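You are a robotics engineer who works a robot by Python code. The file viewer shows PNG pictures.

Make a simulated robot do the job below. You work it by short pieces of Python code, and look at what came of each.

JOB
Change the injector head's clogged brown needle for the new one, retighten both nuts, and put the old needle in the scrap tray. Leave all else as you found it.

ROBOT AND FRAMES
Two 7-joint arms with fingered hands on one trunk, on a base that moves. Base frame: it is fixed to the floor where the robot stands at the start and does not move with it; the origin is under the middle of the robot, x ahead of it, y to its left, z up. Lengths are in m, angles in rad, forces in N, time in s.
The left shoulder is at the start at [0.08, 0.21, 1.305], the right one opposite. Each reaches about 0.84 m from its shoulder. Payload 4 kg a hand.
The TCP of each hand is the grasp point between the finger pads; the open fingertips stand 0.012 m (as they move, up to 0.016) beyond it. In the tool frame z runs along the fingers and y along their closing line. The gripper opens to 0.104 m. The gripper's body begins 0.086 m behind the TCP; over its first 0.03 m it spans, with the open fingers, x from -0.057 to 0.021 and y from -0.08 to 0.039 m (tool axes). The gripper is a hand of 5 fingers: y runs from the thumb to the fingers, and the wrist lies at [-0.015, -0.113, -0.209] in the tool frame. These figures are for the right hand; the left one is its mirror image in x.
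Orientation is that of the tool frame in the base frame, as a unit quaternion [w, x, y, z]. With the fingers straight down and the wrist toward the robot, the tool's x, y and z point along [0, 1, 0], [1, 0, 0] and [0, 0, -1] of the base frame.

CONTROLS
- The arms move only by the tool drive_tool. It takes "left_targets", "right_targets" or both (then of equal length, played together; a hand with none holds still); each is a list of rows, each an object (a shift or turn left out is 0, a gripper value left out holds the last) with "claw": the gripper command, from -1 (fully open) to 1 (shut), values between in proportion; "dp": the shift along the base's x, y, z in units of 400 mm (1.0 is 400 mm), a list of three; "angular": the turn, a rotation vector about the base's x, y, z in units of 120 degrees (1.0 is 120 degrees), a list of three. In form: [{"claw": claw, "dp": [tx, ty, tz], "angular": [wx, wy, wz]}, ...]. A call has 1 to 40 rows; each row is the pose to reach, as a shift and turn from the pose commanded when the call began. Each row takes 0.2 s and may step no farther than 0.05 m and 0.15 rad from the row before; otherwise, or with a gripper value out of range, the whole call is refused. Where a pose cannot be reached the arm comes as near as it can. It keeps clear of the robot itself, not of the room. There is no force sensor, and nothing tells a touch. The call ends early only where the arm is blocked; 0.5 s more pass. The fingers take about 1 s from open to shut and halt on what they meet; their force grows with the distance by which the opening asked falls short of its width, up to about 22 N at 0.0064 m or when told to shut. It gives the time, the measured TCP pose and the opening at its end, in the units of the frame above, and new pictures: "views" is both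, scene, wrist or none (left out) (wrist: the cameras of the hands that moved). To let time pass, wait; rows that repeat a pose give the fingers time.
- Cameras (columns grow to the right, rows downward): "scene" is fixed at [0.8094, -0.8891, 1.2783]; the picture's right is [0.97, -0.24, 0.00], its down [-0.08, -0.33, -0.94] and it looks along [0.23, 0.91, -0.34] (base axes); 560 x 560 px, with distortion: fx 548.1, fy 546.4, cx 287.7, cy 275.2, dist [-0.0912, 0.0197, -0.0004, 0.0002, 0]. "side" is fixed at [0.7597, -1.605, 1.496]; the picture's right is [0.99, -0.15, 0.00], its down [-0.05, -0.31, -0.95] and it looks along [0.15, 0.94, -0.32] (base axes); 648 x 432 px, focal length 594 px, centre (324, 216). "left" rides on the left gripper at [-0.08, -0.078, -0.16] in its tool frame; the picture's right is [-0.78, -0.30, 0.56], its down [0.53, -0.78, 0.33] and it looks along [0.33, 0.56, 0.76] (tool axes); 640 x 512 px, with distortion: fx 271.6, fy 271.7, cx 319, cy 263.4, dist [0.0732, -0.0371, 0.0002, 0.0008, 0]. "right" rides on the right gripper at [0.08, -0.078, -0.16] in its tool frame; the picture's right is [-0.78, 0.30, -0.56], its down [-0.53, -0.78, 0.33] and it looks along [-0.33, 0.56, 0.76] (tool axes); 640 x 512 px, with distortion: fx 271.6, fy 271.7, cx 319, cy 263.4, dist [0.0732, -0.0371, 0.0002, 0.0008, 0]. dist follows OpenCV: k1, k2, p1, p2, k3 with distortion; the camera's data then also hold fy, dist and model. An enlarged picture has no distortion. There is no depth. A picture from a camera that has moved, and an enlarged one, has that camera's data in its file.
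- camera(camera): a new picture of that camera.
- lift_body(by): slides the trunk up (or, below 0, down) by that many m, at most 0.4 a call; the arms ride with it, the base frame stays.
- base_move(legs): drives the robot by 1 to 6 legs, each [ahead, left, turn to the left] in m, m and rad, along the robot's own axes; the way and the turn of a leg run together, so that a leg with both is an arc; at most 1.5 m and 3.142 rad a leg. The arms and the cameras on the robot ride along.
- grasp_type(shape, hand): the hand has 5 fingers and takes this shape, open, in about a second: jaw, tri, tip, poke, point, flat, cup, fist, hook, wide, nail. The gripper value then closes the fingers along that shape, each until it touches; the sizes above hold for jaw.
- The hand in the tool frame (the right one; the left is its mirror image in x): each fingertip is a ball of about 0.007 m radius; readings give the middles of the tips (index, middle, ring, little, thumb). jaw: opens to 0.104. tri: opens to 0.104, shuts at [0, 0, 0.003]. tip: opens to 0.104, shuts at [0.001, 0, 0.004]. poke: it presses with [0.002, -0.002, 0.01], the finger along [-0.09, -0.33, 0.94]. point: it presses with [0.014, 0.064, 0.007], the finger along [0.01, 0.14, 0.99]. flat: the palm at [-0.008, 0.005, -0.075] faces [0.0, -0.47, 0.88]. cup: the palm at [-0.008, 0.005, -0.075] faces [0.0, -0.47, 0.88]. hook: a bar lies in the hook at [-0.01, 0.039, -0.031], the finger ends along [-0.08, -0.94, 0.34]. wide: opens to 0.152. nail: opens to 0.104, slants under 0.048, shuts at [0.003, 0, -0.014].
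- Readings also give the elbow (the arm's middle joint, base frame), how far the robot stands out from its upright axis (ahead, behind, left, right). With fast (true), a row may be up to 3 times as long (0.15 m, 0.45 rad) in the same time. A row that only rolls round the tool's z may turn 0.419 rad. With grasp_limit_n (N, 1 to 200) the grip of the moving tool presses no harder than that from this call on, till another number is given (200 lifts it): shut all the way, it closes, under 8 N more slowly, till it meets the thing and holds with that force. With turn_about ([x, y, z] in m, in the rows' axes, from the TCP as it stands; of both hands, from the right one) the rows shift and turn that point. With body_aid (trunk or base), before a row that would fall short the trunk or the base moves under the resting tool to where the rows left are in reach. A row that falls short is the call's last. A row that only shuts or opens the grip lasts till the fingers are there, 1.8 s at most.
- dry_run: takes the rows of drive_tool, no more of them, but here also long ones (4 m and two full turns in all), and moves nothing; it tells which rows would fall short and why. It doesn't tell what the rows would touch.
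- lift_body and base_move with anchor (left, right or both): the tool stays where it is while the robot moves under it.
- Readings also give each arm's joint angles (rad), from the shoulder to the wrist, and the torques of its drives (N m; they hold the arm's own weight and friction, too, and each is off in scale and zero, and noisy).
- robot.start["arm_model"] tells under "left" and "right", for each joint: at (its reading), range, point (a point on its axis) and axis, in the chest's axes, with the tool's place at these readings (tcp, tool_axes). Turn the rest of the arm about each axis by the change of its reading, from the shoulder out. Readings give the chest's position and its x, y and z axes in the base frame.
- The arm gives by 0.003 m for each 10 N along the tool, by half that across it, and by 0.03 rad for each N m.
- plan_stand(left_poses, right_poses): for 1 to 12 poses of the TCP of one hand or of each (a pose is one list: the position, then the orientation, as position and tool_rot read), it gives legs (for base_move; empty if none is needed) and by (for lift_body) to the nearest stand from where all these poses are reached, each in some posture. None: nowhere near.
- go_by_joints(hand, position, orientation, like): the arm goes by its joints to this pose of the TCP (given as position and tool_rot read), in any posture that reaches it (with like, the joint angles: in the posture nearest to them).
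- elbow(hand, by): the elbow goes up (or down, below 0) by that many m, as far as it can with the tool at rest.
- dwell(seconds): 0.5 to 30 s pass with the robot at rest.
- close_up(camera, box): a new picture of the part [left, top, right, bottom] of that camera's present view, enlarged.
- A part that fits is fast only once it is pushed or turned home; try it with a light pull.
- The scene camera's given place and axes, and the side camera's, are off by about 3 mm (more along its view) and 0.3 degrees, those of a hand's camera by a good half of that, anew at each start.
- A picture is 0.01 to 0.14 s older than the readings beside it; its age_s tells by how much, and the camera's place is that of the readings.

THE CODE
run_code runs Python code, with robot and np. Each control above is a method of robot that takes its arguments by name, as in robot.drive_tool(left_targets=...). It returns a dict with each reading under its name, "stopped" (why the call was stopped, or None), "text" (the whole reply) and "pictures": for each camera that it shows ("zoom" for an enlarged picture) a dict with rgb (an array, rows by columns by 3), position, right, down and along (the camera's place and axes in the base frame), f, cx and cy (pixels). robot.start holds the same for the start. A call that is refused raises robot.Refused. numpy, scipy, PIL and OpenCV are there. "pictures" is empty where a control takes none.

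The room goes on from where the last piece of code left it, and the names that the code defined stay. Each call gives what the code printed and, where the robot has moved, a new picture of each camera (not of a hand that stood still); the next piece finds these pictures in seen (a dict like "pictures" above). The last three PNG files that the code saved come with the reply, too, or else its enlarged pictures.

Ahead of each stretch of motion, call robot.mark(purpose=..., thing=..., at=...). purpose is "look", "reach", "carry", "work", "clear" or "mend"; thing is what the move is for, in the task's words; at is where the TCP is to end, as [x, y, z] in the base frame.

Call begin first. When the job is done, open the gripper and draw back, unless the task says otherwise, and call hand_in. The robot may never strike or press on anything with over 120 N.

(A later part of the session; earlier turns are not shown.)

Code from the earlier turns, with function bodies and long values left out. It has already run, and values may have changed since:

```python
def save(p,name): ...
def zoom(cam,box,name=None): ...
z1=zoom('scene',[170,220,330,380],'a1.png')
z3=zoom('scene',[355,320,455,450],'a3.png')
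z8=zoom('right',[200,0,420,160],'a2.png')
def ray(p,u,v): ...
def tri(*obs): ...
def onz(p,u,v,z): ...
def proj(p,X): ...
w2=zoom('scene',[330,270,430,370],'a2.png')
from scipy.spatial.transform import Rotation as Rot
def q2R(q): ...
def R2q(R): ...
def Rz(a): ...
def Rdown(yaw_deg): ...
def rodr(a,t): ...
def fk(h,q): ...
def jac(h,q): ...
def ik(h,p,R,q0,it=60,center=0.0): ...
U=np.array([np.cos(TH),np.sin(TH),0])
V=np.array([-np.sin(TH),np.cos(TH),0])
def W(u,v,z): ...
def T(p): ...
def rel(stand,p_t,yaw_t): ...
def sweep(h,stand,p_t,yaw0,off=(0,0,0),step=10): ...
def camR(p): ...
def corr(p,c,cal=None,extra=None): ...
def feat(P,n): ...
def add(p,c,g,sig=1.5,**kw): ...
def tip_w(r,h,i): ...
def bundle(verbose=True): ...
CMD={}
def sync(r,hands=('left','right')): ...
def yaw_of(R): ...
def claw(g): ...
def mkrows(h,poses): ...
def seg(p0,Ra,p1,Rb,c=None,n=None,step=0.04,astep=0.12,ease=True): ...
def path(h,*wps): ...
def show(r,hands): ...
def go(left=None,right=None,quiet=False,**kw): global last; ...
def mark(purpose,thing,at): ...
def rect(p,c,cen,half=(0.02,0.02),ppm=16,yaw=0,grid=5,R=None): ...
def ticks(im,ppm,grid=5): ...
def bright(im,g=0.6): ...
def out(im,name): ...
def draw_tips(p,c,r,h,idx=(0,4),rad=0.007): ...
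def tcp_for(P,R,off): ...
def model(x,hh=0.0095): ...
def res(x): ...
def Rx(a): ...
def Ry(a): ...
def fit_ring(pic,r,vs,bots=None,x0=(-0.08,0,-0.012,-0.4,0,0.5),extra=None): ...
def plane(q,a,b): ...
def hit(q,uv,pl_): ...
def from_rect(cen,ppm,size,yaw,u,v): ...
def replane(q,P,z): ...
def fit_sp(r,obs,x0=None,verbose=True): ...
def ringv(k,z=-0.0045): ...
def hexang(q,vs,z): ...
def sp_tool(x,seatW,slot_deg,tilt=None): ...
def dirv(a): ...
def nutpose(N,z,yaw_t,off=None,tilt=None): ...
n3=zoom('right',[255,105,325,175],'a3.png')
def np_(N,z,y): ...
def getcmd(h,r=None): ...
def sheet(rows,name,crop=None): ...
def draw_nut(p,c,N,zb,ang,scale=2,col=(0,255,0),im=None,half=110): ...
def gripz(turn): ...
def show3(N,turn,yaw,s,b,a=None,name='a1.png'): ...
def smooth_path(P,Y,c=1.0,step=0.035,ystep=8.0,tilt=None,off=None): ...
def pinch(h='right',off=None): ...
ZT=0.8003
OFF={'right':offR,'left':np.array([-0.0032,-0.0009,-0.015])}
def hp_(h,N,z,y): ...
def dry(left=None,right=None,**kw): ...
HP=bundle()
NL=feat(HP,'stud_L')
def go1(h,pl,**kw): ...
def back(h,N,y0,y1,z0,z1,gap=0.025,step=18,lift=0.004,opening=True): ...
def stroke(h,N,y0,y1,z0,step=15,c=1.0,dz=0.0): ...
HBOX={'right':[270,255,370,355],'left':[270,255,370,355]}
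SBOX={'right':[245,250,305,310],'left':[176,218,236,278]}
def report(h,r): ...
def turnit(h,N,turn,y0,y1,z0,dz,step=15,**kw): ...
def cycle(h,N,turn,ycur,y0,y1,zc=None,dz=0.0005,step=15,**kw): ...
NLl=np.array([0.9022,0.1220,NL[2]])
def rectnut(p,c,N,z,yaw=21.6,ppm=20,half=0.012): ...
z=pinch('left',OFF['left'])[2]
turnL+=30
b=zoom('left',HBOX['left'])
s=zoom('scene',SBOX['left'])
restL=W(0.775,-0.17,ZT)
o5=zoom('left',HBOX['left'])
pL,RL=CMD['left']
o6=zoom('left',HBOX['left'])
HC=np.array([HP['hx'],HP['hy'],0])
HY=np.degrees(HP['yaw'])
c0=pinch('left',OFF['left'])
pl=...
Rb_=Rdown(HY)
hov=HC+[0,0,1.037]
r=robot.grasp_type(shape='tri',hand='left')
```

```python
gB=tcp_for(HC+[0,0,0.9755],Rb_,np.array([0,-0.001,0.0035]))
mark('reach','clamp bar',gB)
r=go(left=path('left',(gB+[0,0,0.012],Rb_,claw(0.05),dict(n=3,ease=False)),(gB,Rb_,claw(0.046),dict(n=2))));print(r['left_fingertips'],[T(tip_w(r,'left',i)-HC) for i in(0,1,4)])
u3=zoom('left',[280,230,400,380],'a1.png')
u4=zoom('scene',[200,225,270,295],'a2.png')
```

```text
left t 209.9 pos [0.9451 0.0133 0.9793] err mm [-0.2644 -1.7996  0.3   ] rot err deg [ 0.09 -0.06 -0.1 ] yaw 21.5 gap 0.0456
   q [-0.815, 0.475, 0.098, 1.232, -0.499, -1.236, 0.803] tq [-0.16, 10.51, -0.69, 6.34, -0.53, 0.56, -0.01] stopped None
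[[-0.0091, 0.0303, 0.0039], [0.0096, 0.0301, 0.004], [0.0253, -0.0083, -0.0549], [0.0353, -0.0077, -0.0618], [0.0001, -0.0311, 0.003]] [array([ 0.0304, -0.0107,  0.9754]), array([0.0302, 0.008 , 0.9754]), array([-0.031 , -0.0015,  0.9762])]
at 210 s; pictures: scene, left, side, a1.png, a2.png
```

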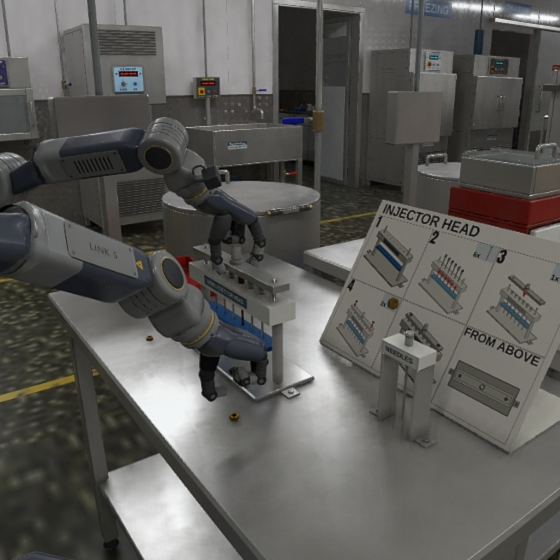

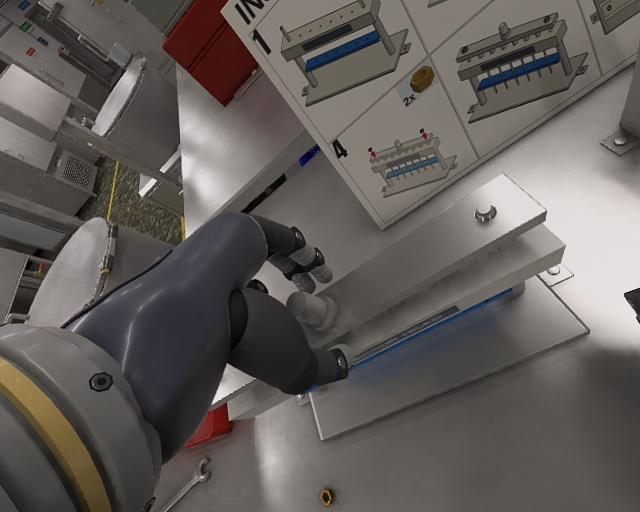

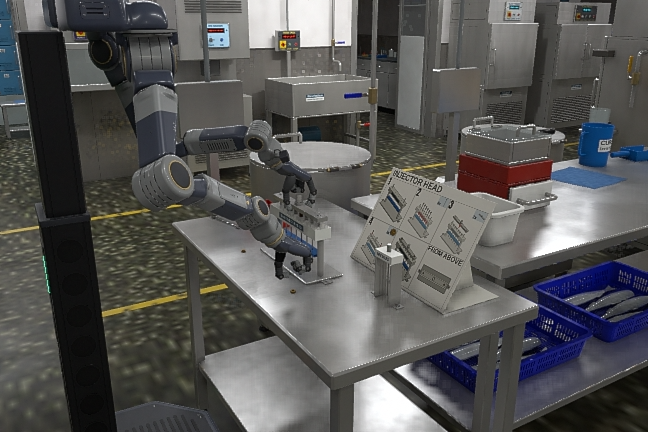

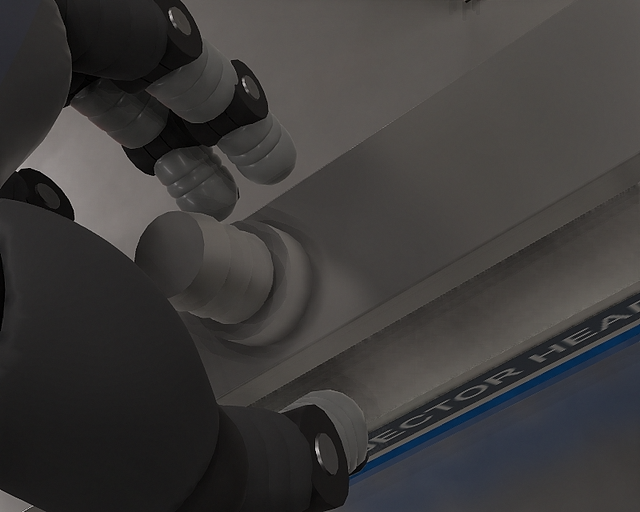

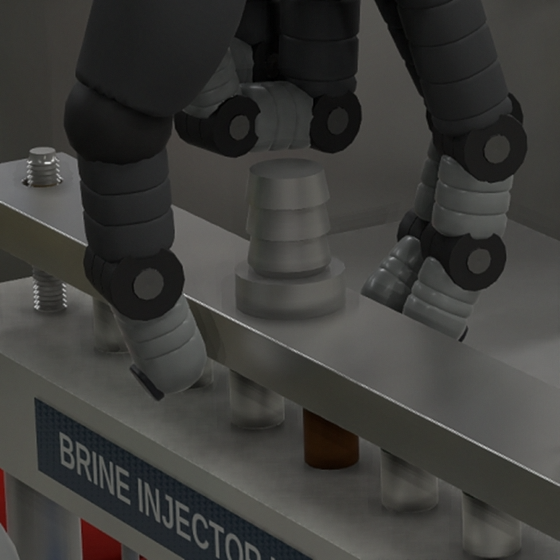

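```python
gB=gB+0.001*V
mark('reach','clamp bar',gB)
r=go(left=[(gB,Rb_,1.0)],grasp_limit_n=18);print(r['left_fingertips'])
BARBOX=[455,165,565,253]
v0=zoom('left',BARBOX);w0=zoom('scene',[180,200,300,320]);r0=r
mark('carry','clamp bar',gB+[0,0,0.01])
r=go(left=[(gB+[0,0,z],Rb_,1.0) for z in(0.003,0.007,0.011)]);print(r['left_fingertips'])
v1=zoom('left',BARBOX);w1_=zoom('scene',[180,200,300,320])
out(np.hstack([v0['rgb'],v1['rgb']]),'a1.png');out(np.hstack([w0['rgb'],w1_['rgb']]),'a2.png')
```

```text
left t 211.4 pos [0.9451 0.017  0.9794] err mm [0.1021 0.9699 0.4   ] rot err deg [ 0.    0.   -0.17] yaw 21.4 gap 0.0271
   q [-0.813, 0.471, 0.099, 1.236, -0.497, -1.236, 0.799] tq [0.21, 11.44, -0.64, 6.53, -0.63, 0.72, 0.04] stopped None
[[-0.0095, 0.0203, 0.0038], [0.0088, 0.0198, 0.004], [0.0251, -0.0071, -0.0603], [0.0358, -0.0073, -0.0659], [-0.0003, -0.0218, 0.003]]
left t 212.5 pos [0.9439 0.0167 0.9877] err mm [-1.0979  0.6699 -2.3   ] rot err deg [ 0.06  0.09 -0.17] yaw 21.4 gap 0.0247
   q [-0.813, 0.478, 0.098, 1.26, -0.494, -1.264, 0.784] tq [0.26, 15.46, -1.14, 9.63, -1.01, 1.36, 0.08] stopped None
[[-0.0071, 0.02, 0.0034], [0.0088, 0.0198, 0.004], [0.0253, -0.0053, -0.0655], [0.0371, -0.0063, -0.0706], [-0.0003, -0.0218, 0.003]]
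at 213 s; pictures: scene, left, side, a1.png, a2.png
```

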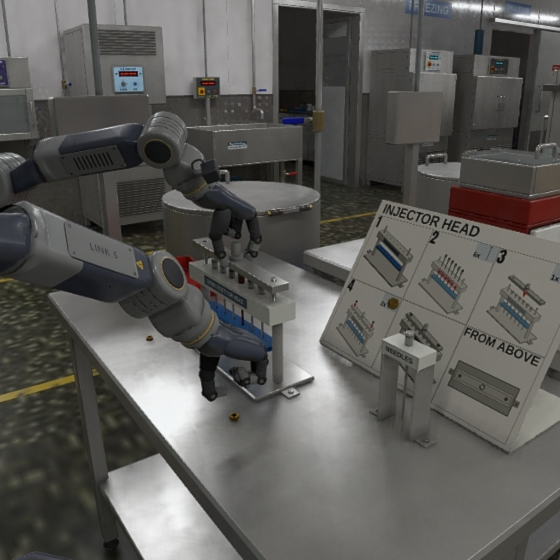

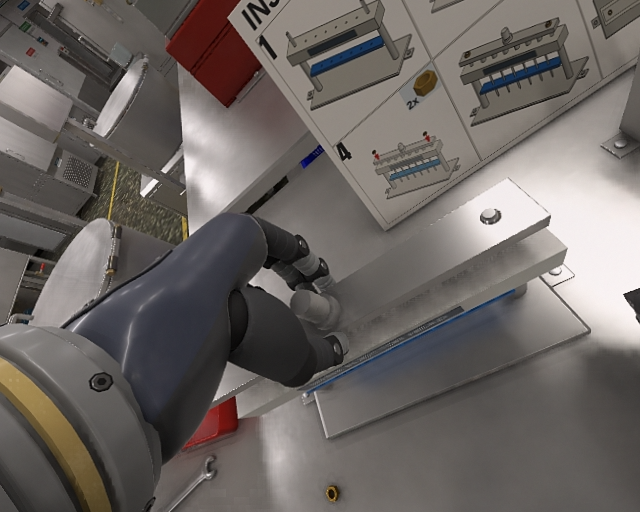

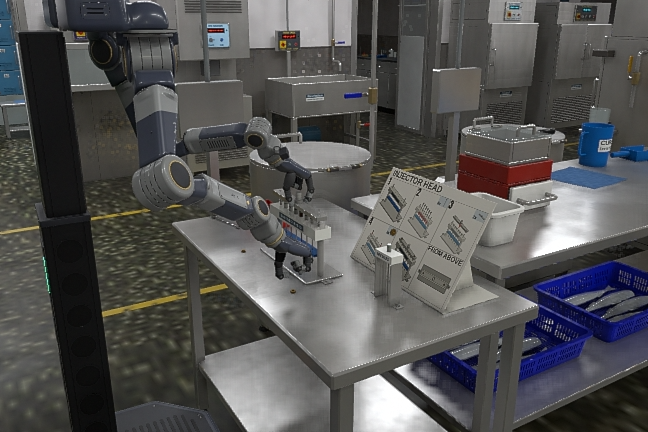

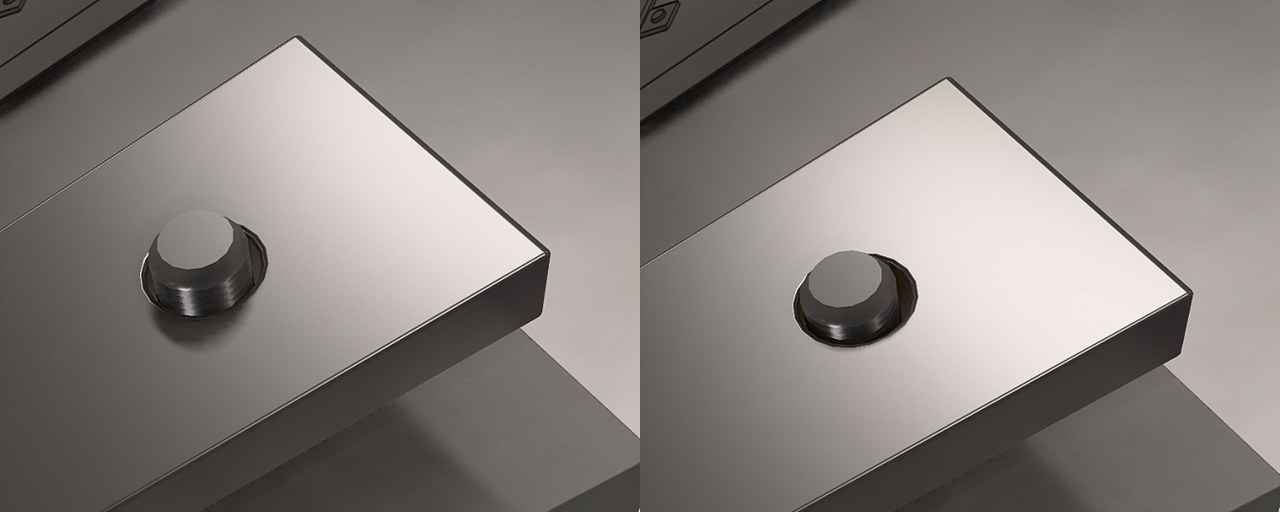

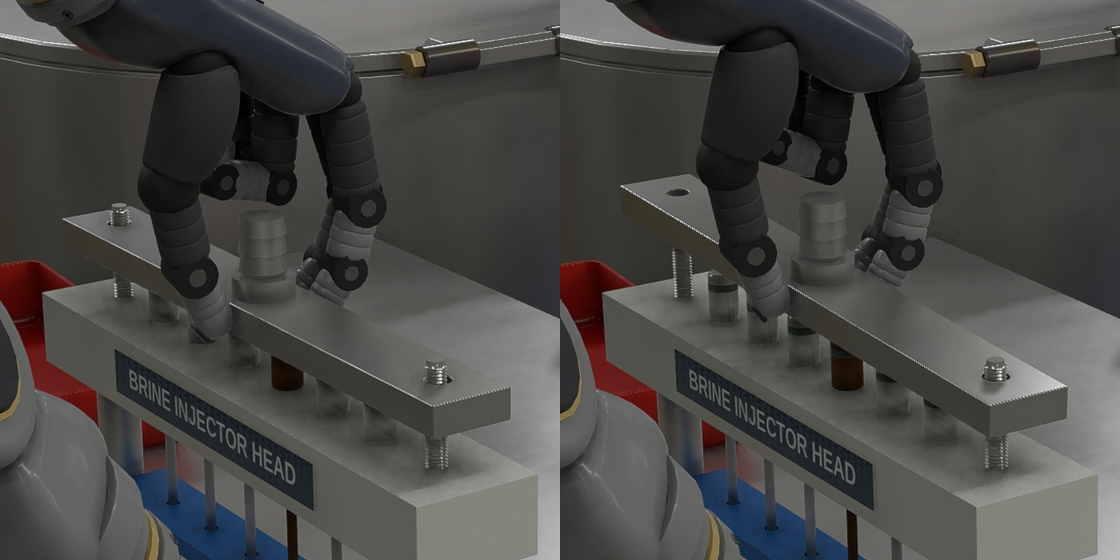

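```python
def RU(a): return Rot.from_rotvec(np.radians(a)*U).as_matrix()
def barpose(dz,roll,dv=0,du=0,yaw=0):
    R=Rz(np.radians(yaw))@RU(roll)@Rb_;piv=gB+Rb_@np.array([0,0,0.0035])
    return piv+[0,0,dz]+dv*V+du*U-R@np.array([0,0,0.0035]),R,1.0
mark('carry','clamp bar',barpose(0.014,-3)[0])
r=go(left=[barpose(0.012,-1.5),barpose(0.014,-3.0)]);print(r['left_fingertips'])
v2=zoom('left',BARBOX);w2_=zoom('scene',[180,200,300,320])
out(np.hstack([v2['rgb'][:,:560],w2_['rgb'][:512]]),'a1.png')
```

```text
left t 213.4 pos [0.9449 0.0169 0.9924] err mm [-0.0307  0.6995 -0.5952] rot err deg [ 0.11  0.01 -0.16] yaw 21.4 gap 0.0246
   q [-0.805, 0.456, 0.112, 1.3, -0.452, -1.241, 0.775] tq [0.2, 14.63, -0.82, 9.38, -0.89, 1.49, 0.09] stopped None
[[-0.0071, 0.02, 0.0034], [0.0088, 0.0198, 0.004], [0.0253, -0.0053, -0.0655], [0.0371, -0.0063, -0.0706], [-0.0003, -0.0218, 0.003]]
at 213 s; pictures: scene, left, side, a1.png
```

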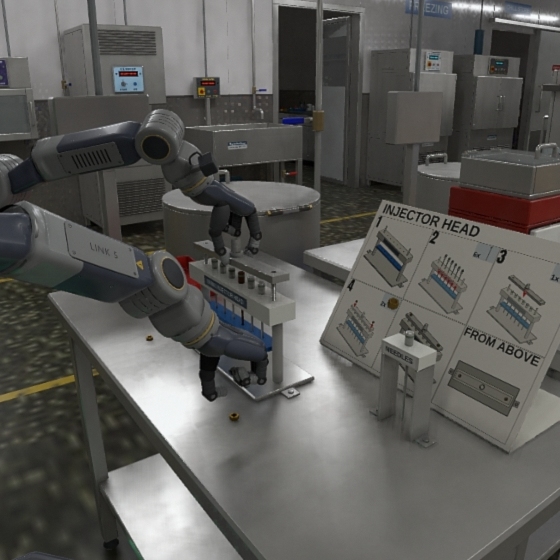

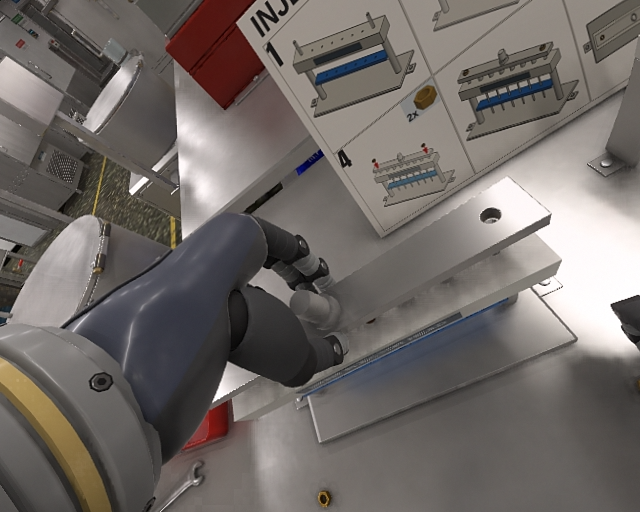

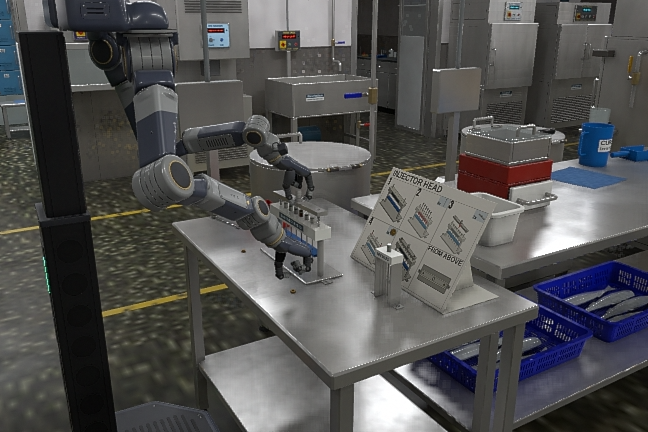

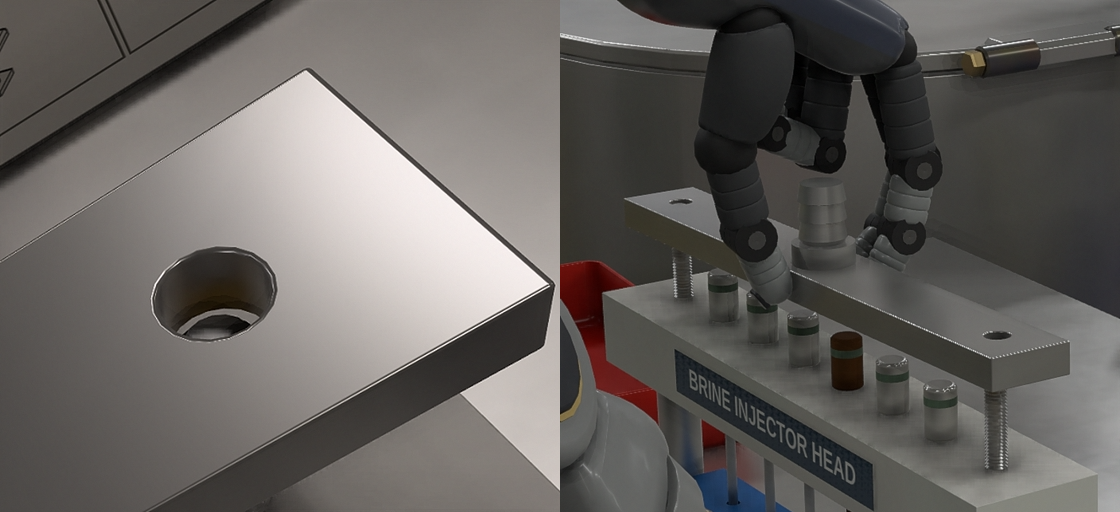

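```python
c0=pinch('right')
pl=smooth_path([c0,W(0.775,-0.53,0.95),W(0.81,-0.56,1.06)],[0,8,20],c=None)
print(dry(right=pl))
mark('reach','old needle',pl[-1][0])
r=go(right=pl)
r=robot.grasp_type(shape='tip',hand='right');last=r;print(r['right_fingertips'],r['left_fingertips'],r['left_finger_gap'],r['time'])
v3=zoom('left',BARBOX);w3_=zoom('scene',[180,200,300,320])
out(np.hstack([v3['rgb'][:,:560],w3_['rgb'][:512]]),'a1.png')
```

```text
every row is in reach
right t 215.4 pos [ 0.9645 -0.2267  1.0441] err mm [ 2.2333 -0.8596 -0.9405] rot err deg [-0.04 -0.1   0.6 ] yaw 42.2 gap 0.026
   q [1.269, 1.726, -2.368, 1.822, 0.812, -0.106, 0.801] tq [-0.27, 10.66, 4.29, -0.14, 0.03, 0.8, -0.07] stopped None
[[-0.0003, 0.0571, 0.0022], [-0.0086, -0.0041, -0.0468], [-0.0251, -0.0067, -0.0554], [-0.036, -0.0077, -0.0624], [0.0022, -0.0574, 0.0018]] [[-0.0071, 0.02, 0.0034], [0.0088, 0.0198, 0.004], [0.0253, -0.0053, -0.0655], [0.0371, -0.0063, -0.0706], [-0.0003, -0.0218, 0.003]] 0.0245 216.3
at 216 s; pictures: scene, right, side, a1.png
```

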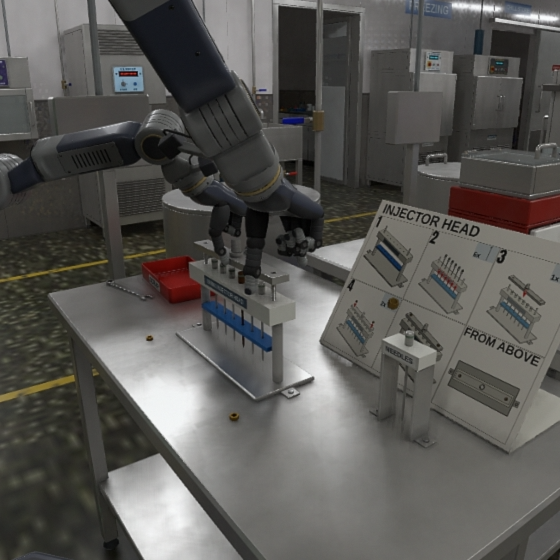

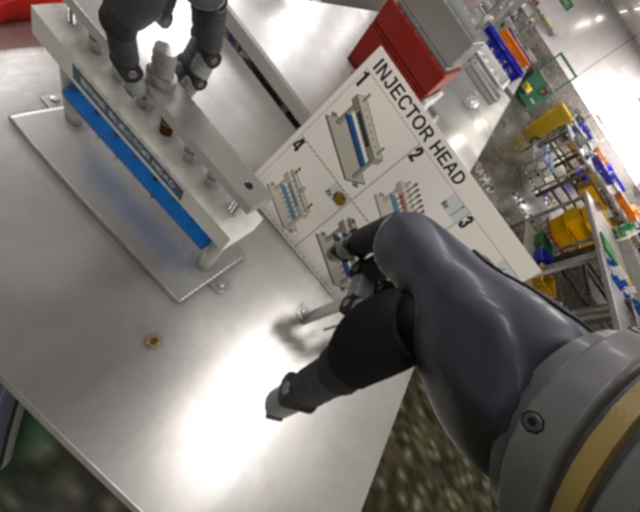

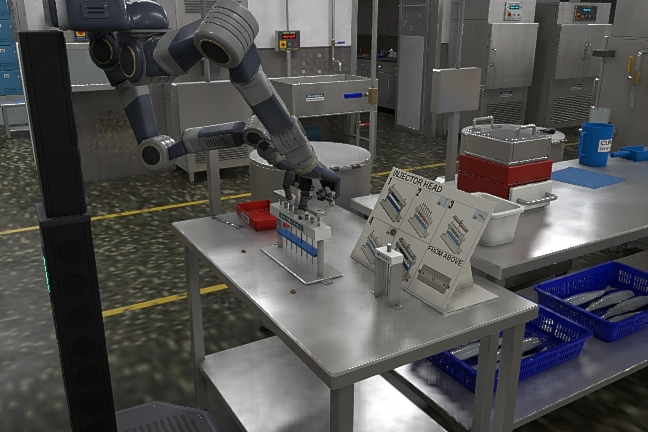

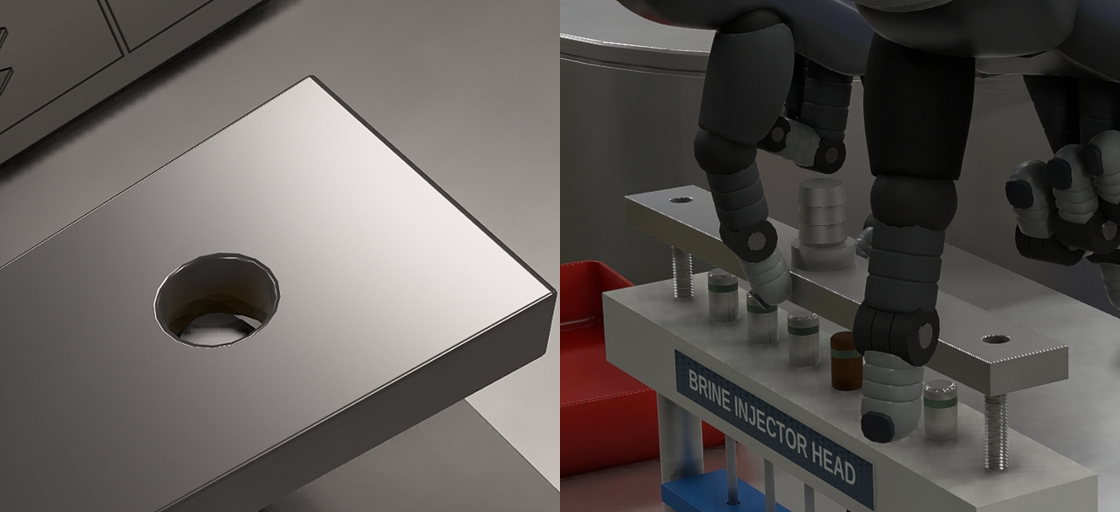

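```python
def barpath(P,rolls,c=1.0,step=0.035):
    from scipy.interpolate import PchipInterpolator
    P=np.array(P,float);d=np.maximum(np.linalg.norm(np.diff(P,axis=0),axis=1)/step,1.0);s=np.r_[0,np.cumsum(d)]
    f=PchipInterpolator(s,np.c_[P,rolls]);n=int(np.ceil(s[-1]))
    while True:
        Q=f(np.linspace(0,s[-1],n+1))
        if np.linalg.norm(np.diff(Q[:,:3],axis=0),axis=1).max()<step*1.3: break
        n+=1
    return [(q[:3]-(RU(q[3])@Rb_)@np.array([0,0,0.0035]),RU(q[3])@Rb_,c) for q in Q[1:]]
piv0=gB+Rb_@np.array([0,0,0.0035])
holdP=W(0.738,0.03,0.8135)
pl=barpath([piv0+[0,0,0.014],piv0+[0,0,0.022],piv0+[0,0,0.032],piv0+[0,0,0.045]-0.01*U,W(0.78,-0.26,1.01),W(0.745,-0.07,0.93),holdP+[0,0,0.04],holdP+[0,0,0.012],holdP],[-3,-2,-2,-2,-2.2,-2.4,-2.5,-2.5,-2.5])
print(len(pl),dry(left=pl))
mark('carry','clamp bar',pl[-1][0])
r=go(left=pl,grasp_limit_n=200);print(r['left_fingertips'],[tip_w(r,'left',i) for i in(0,1,4)])
v4=zoom('left',BARBOX);w4_=zoom('scene',[40,250,200,410])
out(np.hstack([v4['rgb'][:,:560],w4_['rgb'][:512]]),'a1.png')
x1=zoom('right',[50,0,290,240],'a2.png')
```

```text
18 every row is in reach
left t 220.4 pos [0.6731 0.2981 0.8178] err mm [-2.4972 -0.4325  0.8033] rot err deg [0.19 0.02 0.15] yaw 21.8 gap 0.0228
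   q [-0.874, -0.579, 0.611, 1.499, 0.169, -0.4, 0.363] tq [0.53, -1.8, 2.74, 8.69, -0.15, 1.66, 0.16] stopped None
[[-0.0077, 0.0187, 0.004], [0.008, 0.0197, 0.0046], [0.0254, -0.0035, -0.0649], [0.0371, -0.0063, -0.0706], [-0.0003, -0.0218, 0.003]] [array([0.6934, 0.2977, 0.8141]), array([0.6885, 0.3127, 0.8129]), array([0.653 , 0.2896, 0.8148])]
at 221 s; pictures: scene, right, left, side, a1.png, a2.png
```

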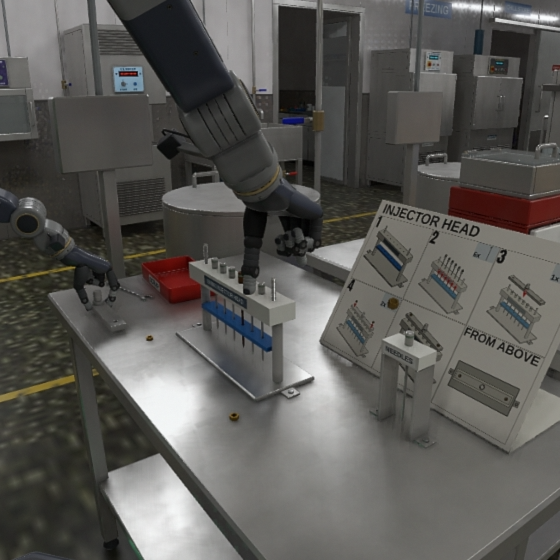

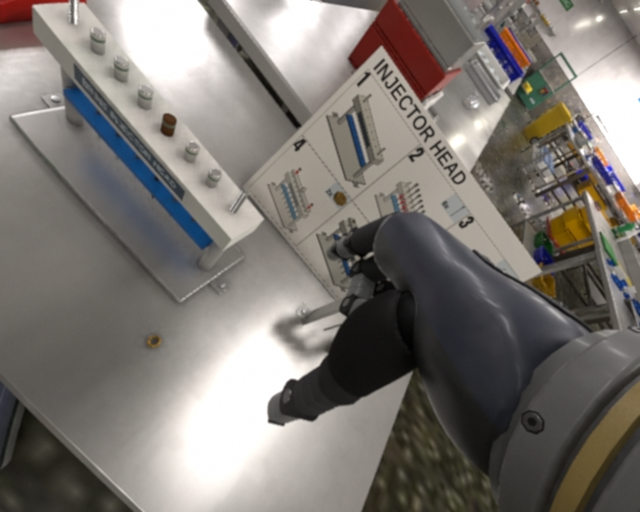

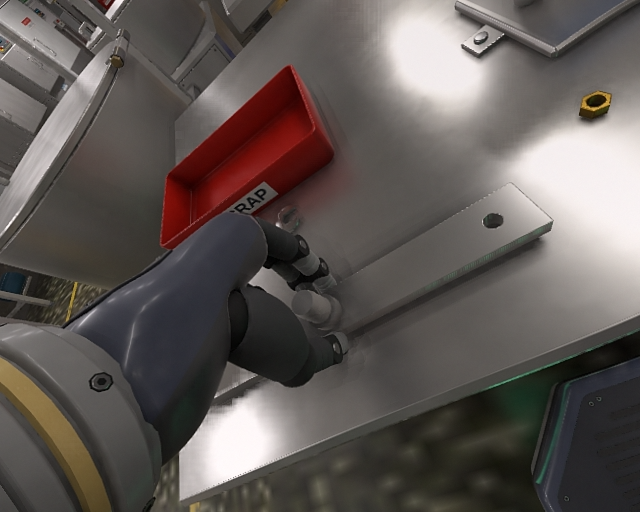

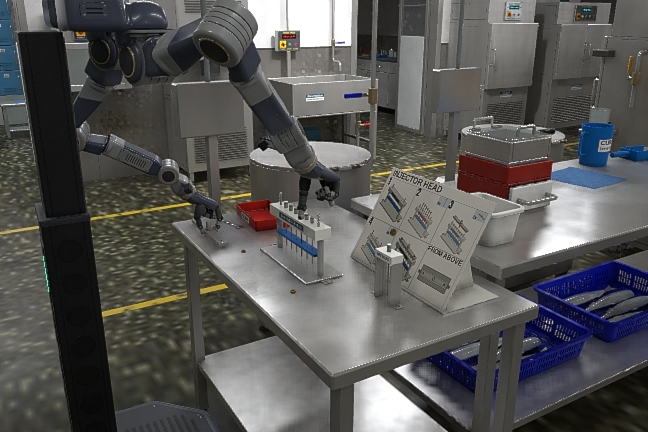

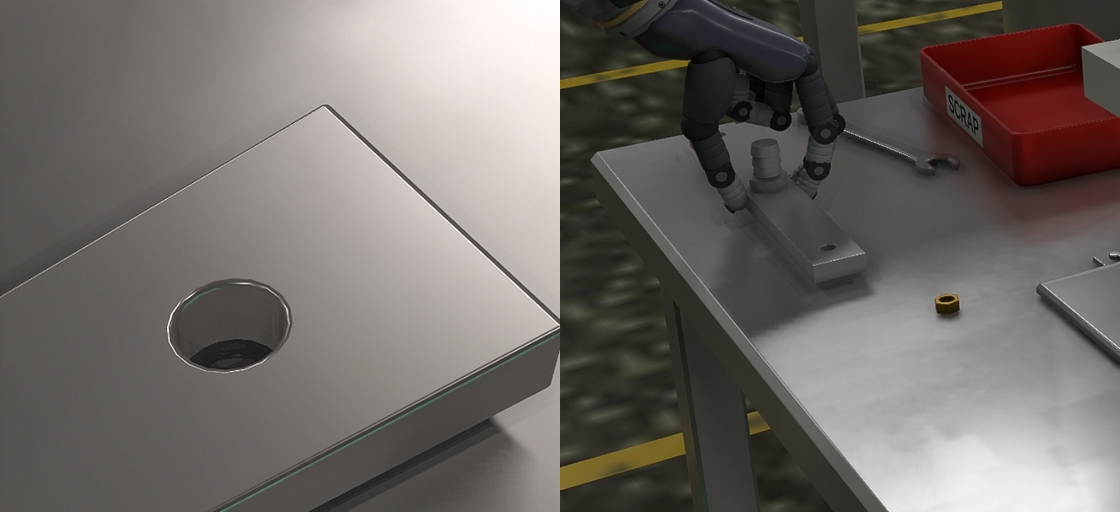

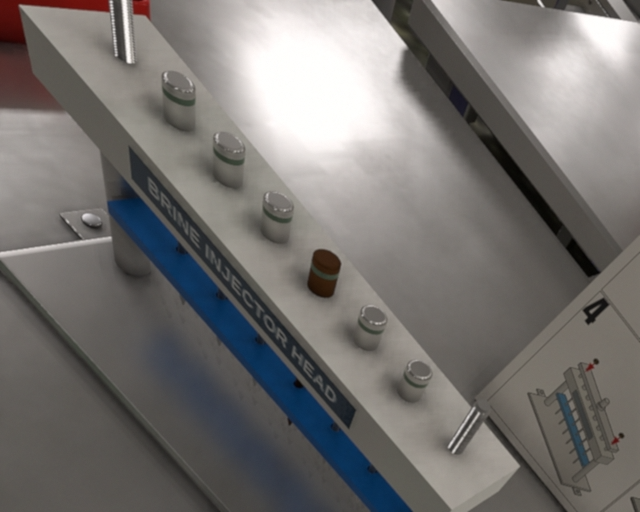

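```python
y1=zoom('left',[280,230,400,380],'a1.png')
y2=zoom('scene',[60,255,140,335],'a2.png')
x2=zoom('right',[130,90,215,175],'a3.png')
```

```text
at 224 s; pictures: a1.png, a2.png, a3.png
```

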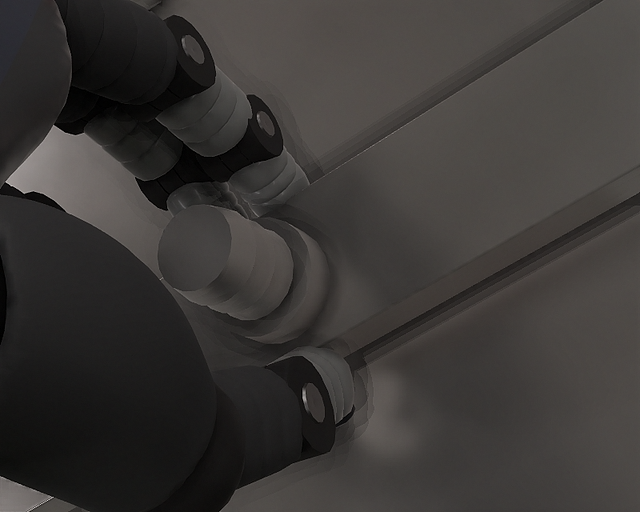

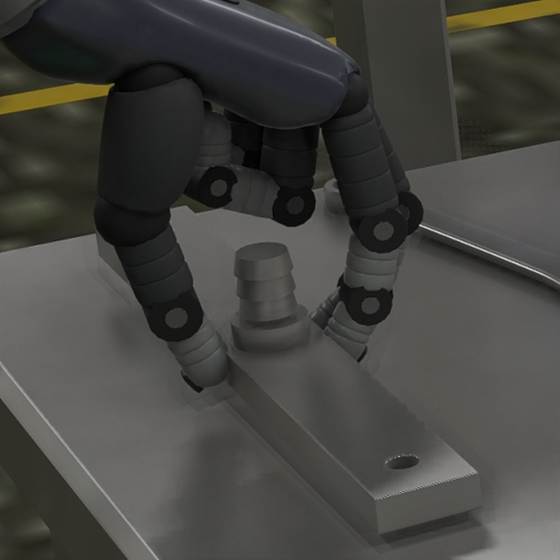

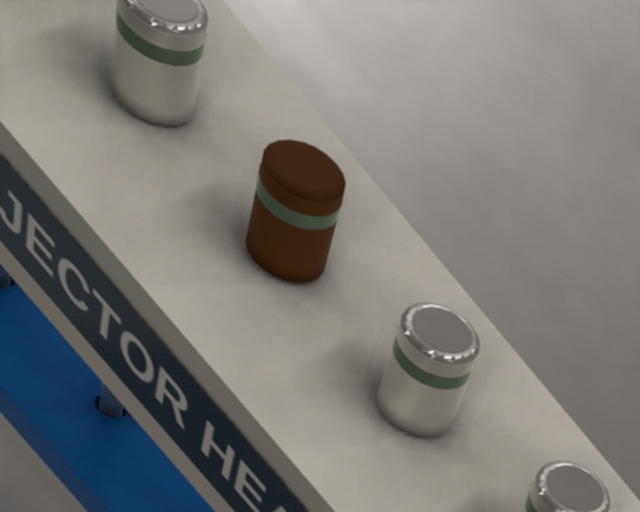

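```python
def intool(h,X,r=None):
    r=r or last;return q2R(r[h+'_tool_rot']).T@(np.array(X)-np.array(r[h+'_position']))
X,rs=tri((corr(y1,'left'),195,248),(corr(y2,'scene'),261,252));print('barb top',X,intool('left',X),rs)
X,rs=tri((corr(v4,'left'),230,326),(corr(y2,'scene'),402,462));print('hole',X,intool('left',X),rs)
print('at grip',intool('left',HC+[0,0,HP['zbarb']],r0))
X,rs=tri((corr(x2,'right'),304,170),(corr(w2_,'scene'),286,338));print('brown top',X,T(X-HC),rs)
X,rs=tri((corr(x2,'right'),440,330),(corr(w2_,'scene'),333,362));print('5th top',X,T(X-HC),rs)
X,rs=tri((corr(x1,'right'),179,82),(corr(w2_,'scene'),163,276));print('1st top',X,T(X-HC),rs)
X,rs=tri((corr(n3,'right'),333,146),(corr(z3,'scene'),295,51),(corr(w2,'scene'),444,346),(corr(z8,'right'),535,266));print('new top',X,T(X),rs);NEW=X
```

```text
barb top [0.6743 0.2971 0.8479] [-0.0026  0.0008 -0.03  ] [0.2, 0.2]
hole [0.7184 0.1867 0.8168] [-0.1201  0.0008  0.0059] [1.7, 1.7]
at grip [-0.0019 -0.0014 -0.0335]
brown top [ 0.9496 -0.003   0.9702] [-0.0017 -0.0183  0.9702] [0.2, 0.2]
5th top [ 0.9619 -0.0313  0.9695] [-0.0006 -0.0493  0.9695] [0.3, 0.3]
1st top [0.9149 0.0874 0.9689] [-0.0009  0.0784  0.9689] [0.1, 0.1]
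new top [ 1.1405 -0.264   0.9553] [ 0.9644 -0.6636  0.9553] [1.1, 0.6, 0.4, 1.2]
at 224 s; pictures: none, as the robot has not moved
```

```python
def barpath(P,rolls,yaws=None,c=1.0,step=0.035):
    from scipy.interpolate import PchipInterpolator
    P=np.array(P,float);d=np.maximum(np.linalg.norm(np.diff(P,axis=0),axis=1)/step,1.0);s=np.r_[0,np.cumsum(d)]
    yaws=np.zeros(len(P)) if yaws is None else yaws
    f=PchipInterpolator(s,np.c_[P,rolls,yaws]);n=int(np.ceil(s[-1]))
    while True:
        Q=f(np.linspace(0,s[-1],n+1))
        if np.linalg.norm(np.diff(Q[:,:3],axis=0),axis=1).max()<step*1.3: break
        n+=1
    res=[]
    for q in Q[1:]:
        R=Rz(np.radians(q[4]))@RU(q[3])@Rb_;res.append((q[:3]-R@np.array([0,0,0.0035]),R,c))
    return res
trayP=W(0.938,0.072,0.8485)
pl=barpath([holdP,holdP+[0,0,0.025],W(0.77,0.038,0.872),W(0.88,0.06,0.875),trayP+[0,0,0.014],trayP+[0,0,0.004],trayP],[-2.5,-3,-3,-3,-3,-3,-3],[0,0,-1,-4,-4.7,-4.7,-4.7])
mark('carry','clamp bar',pl[-1][0])
r=go(left=pl);print(len(pl),r['left_fingertips'],[tip_w(r,'left',i) for i in(0,1,4)])
y3=zoom('scene',[125,215,225,315],'a1.png')
```

```text
left t 228.1 pos [0.8465 0.4116 0.8515] err mm [ 0.2094  0.6564 -0.4952] rot err deg [0.17 0.31 0.17] yaw 17.1 gap 0.0222
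   q [-0.136, 0.408, 0.871, 1.011, 0.227, -0.857, -0.902] tq [-0.4, 11.77, -1.98, 8.53, 1.17, 0.83, 0.15] stopped None
10 [[-0.0077, 0.0187, 0.004], [0.0085, 0.0187, 0.0039], [0.0254, -0.0035, -0.0649], [0.0371, -0.0063, -0.0706], [-0.0003, -0.0218, 0.003]] [array([0.8667, 0.4096, 0.8478]), array([0.8619, 0.425 , 0.8471]), array([0.8258, 0.4048, 0.8486])]
at 228 s; pictures: scene, left, side, a1.png
```

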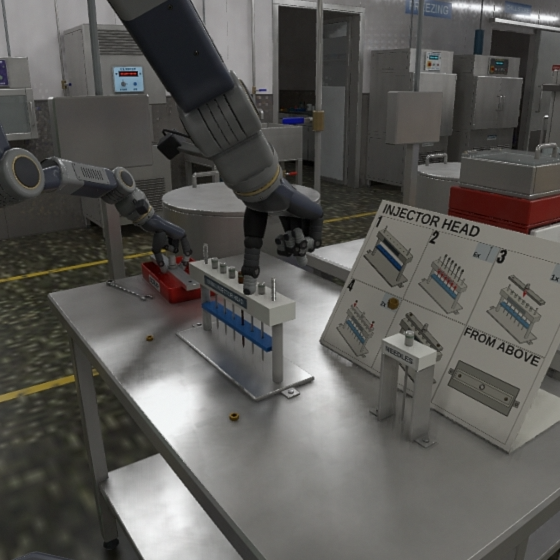

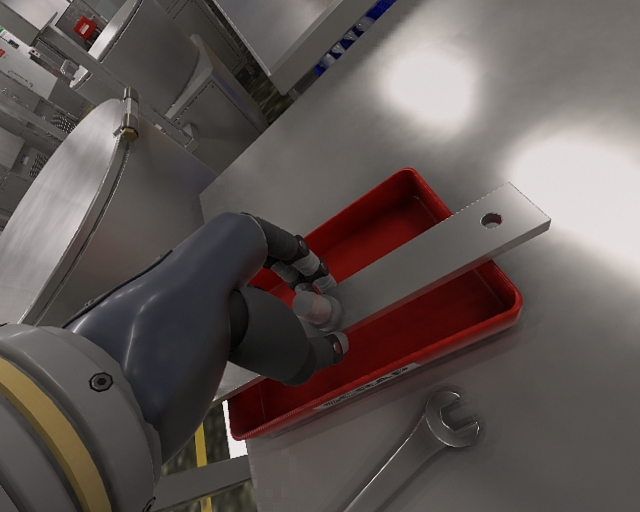

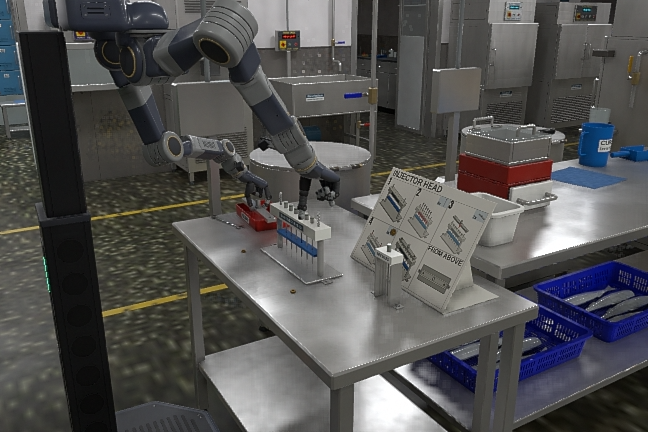

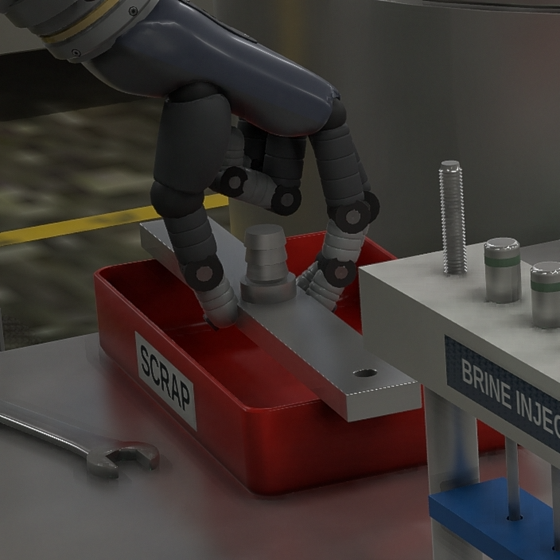

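```python
pL,RL=CMD['left']
mark('clear','clamp bar',pL-[0,0,0.002])
r=go(left=[(pL-[0,0,0.002],RL,1.0),(pL-[0,0,0.002],RL,claw(0.046))]);print([tip_w(r,'left',i) for i in(0,1,4)])
y3=zoom('scene',[125,215,225,315],'a1.png')
y4=zoom('left',[200,150,560,450],'a2.png')
```

```text
left t 230.7 pos [0.8461 0.4113 0.8496] err mm [-0.1906  0.3564 -0.3952] rot err deg [0.17 0.31 0.17] yaw 17.1 gap 0.0458
   q [-0.127, 0.414, 0.869, 0.995, 0.227, -0.848, -0.911] tq [0.33, 9.7, -1.53, 5.66, 0.47, 0.5, -0.01] stopped None
[array([0.8773, 0.4116, 0.8457]), array([0.872 , 0.4284, 0.8448]), array([0.8171, 0.4024, 0.8478])]
at 231 s; pictures: scene, left, side, a1.png, a2.png
```

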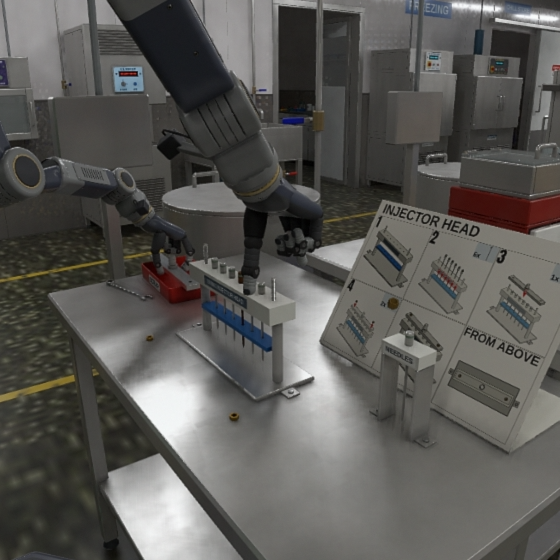

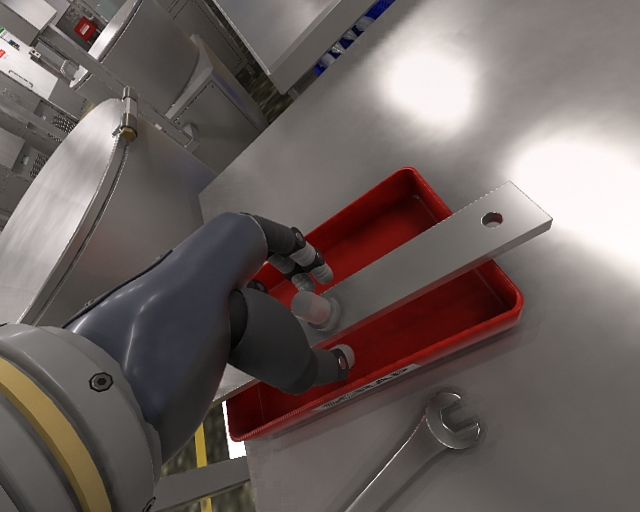

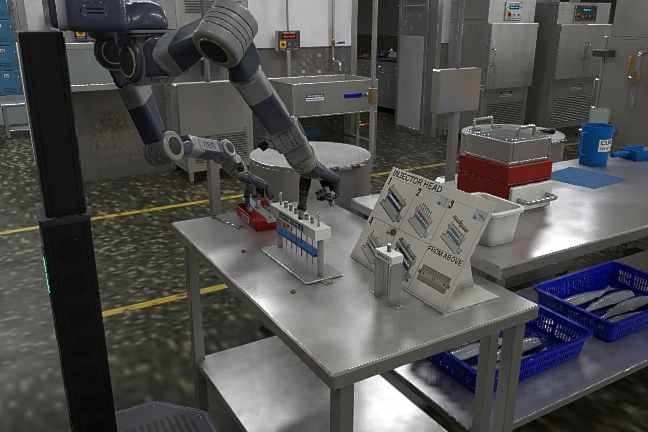

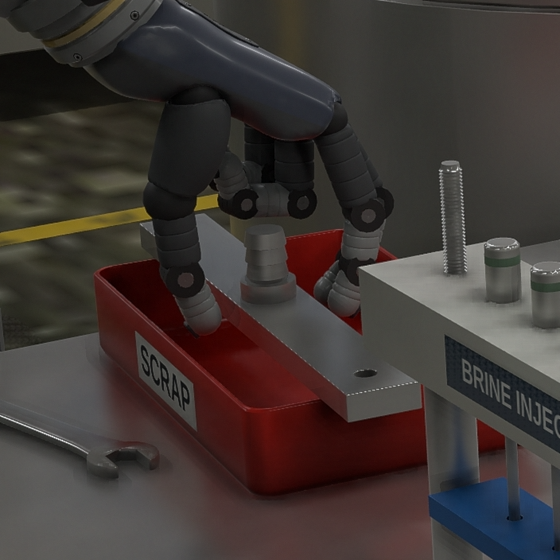

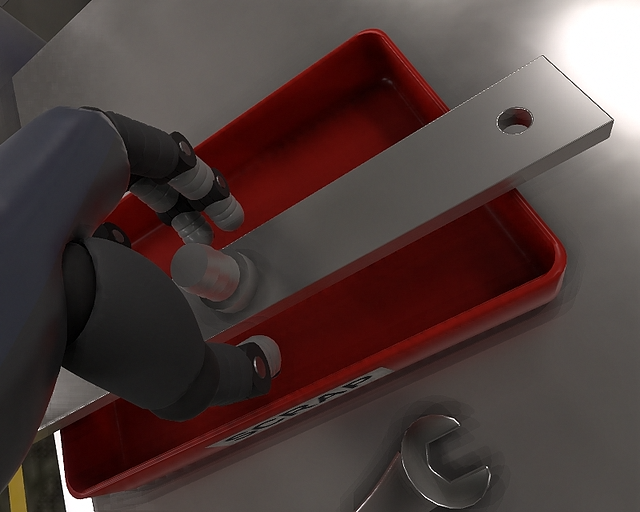

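```python
BN=HC-0.016*V
def z_on_line(q,uv,xy):
    o,d=ray(q,*uv);t=((np.array(xy[:2])-o[:2])@d[:2])/(d[:2]@d[:2]);P=o+t*d;return P[2],np.linalg.norm(P[:2]-np.array(xy[:2]))
print('tip z',z_on_line(corr(z1,'scene'),(258,446),BN),'blue top',z_on_line(corr(z1,'scene'),(256,367),BN),'new tip',z_on_line(corr(z3,'scene'),(267,432),NEW),'rack top',z_on_line(corr(z3,'scene'),(293,105),NEW))
def chestT(r=None):
    r=r or last;return np.array(r['chest position']),np.array(r['chest axes']).T
def ikw(h,p,R,like,center=0.0):
    c,A=chestT();return ik(h,A.T@(np.array(p)-c),A.T@R,like,center=center)
def fkw(h,q):
    c,A=chestT();p,R,pts,ax=fk(h,q);return c+A@p,A@R,c+pts@A.T
Rn=Rdown(HY);offT=np.array([0.001,-0.0005,0.0035])
hov=tcp_for(BN+[0,0,1.03],Rn,offT)
qd,e=ikw('right',hov,Rn,[0.6,0.5,-0.5,1.5,0.2,-1.3,0.1]);print(qd,e,T(fkw('right',qd)[2][3]))
q0=np.array(last['right_joint angles'])
for t in np.linspace(0,1,9):
    p,R,pts=fkw('right',q0+(qd-q0)*t);print(T(p),np.degrees(np.arccos(-R[2,2])).round(0),T(pts[3]))
```

```text
tip z (np.float64(0.8238654868605062), np.float64(9.853241245514424e-05)) blue top (np.float64(0.8690884805196318), np.float64(0.00021013596103457564)) new tip (np.float64(0.8099378516911004), np.float64(0.0008456000148747776)) rack top (np.float64(0.9361130982035335), np.float64(0.0003175070727751255))
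[ 0.3152  0.2941 -0.7187  1.7315 -0.0493 -1.3535  0.4011] 5.495737198079064e-07 [ 0.5253 -0.4803  1.1139]
[ 0.8102 -0.563   1.0445] 2.0 [ 0.5265 -0.7304  1.4669]
[ 0.8689 -0.4744  1.0631] 10.0 [ 0.5601 -0.7274  1.4103]
[ 0.9121 -0.3964  1.0955] 18.0 [ 0.5891 -0.7105  1.3531]
[ 0.9417 -0.3382  1.132 ] 24.0 [ 0.6099 -0.6816  1.2975]
[ 0.9604 -0.3045  1.1601] 28.0 [ 0.6193 -0.6435  1.2458]
[ 0.9688 -0.2944  1.1678] 28.0 [ 0.6155 -0.6     1.2   ]
[ 0.9636 -0.3025  1.1475] 23.0 [ 0.5977 -0.5555  1.1619]
[ 0.9381 -0.3222  1.0996] 13.0 [ 0.567  -0.5143  1.1329]
code87:17: RuntimeWarning: invalid value encountered in arccos
  p,R,pts=fkw('right',q0+(qd-q0)*t);print(T(p),np.degrees(np.arccos(-R[2,2])).round(0),T(pts[3]))
[ 0.8846 -0.3494  1.0335] nan [ 0.5253 -0.4803  1.1139]
at 231 s; pictures: none, as the robot has not moved
```

```python
mark('reach','old needle',hov)
r=robot.go_by_joints(hand='right',position=[float(x) for x in hov],orientation=R2q(Rn),like=[float(x) for x in qd]);last=r
print(r['stopped'],r['right_position'],r['right_joint angles'],r['chest position'],r['left_position'])
p,R,dr,e=getcmd('right');print(p,hov,dr)
CMD['right']=[hov.copy(),Rn] if np.linalg.norm(p-hov)<0.0012 else [p,R]
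g=tcp_for(BN+[0,0,0.987],Rn,offT)
r=go(right=path('right',(g,Rn,claw(0.028),dict(n=4))));print(r['right_fingertips'],[T(tip_w(r,'right',i)-BN) for i in(0,4)])
a=zoom('right',[255,265,375,385],'a1.png');s=zoom('scene',[210,225,280,295],'a2.png')
```

```text
None [0.9515, -0.0003, 1.0335] [0.307, 0.286, -0.709, 1.742, -0.056, -1.358, 0.401] [0.4504, -0.0702, 1.4035] [0.8448, 0.4117, 0.8487]
[ 0.9511 -0.0009  1.0334] [ 0.9511 -0.0009  1.0335] [ 0.2221 -0.0808 -0.2922]
right t 236.6 pos [0.9525 0.0005 0.9903] err mm [ 1.3682  1.4009 -0.2   ] rot err deg [ 0.06  0.09 -0.1 ] yaw 21.5 gap 0.0314
   q [0.319, 0.218, -0.709, 1.651, -0.094, -1.211, 0.394] tq [-0.38, 6.42, 0.89, 5.78, -0.26, 0.85, -0.04] stopped None
[[0.0011, 0.0212, 0.0033], [-0.0086, -0.0041, -0.0468], [-0.0251, -0.0067, -0.0554], [-0.036, -0.0077, -0.0624], [0.0004, -0.0239, 0.0036]] [array([0.0235, 0.0009, 0.987 ]), array([-0.0216,  0.0002,  0.9867])]
at 237 s; pictures: scene, right, side, a1.png, a2.png
```

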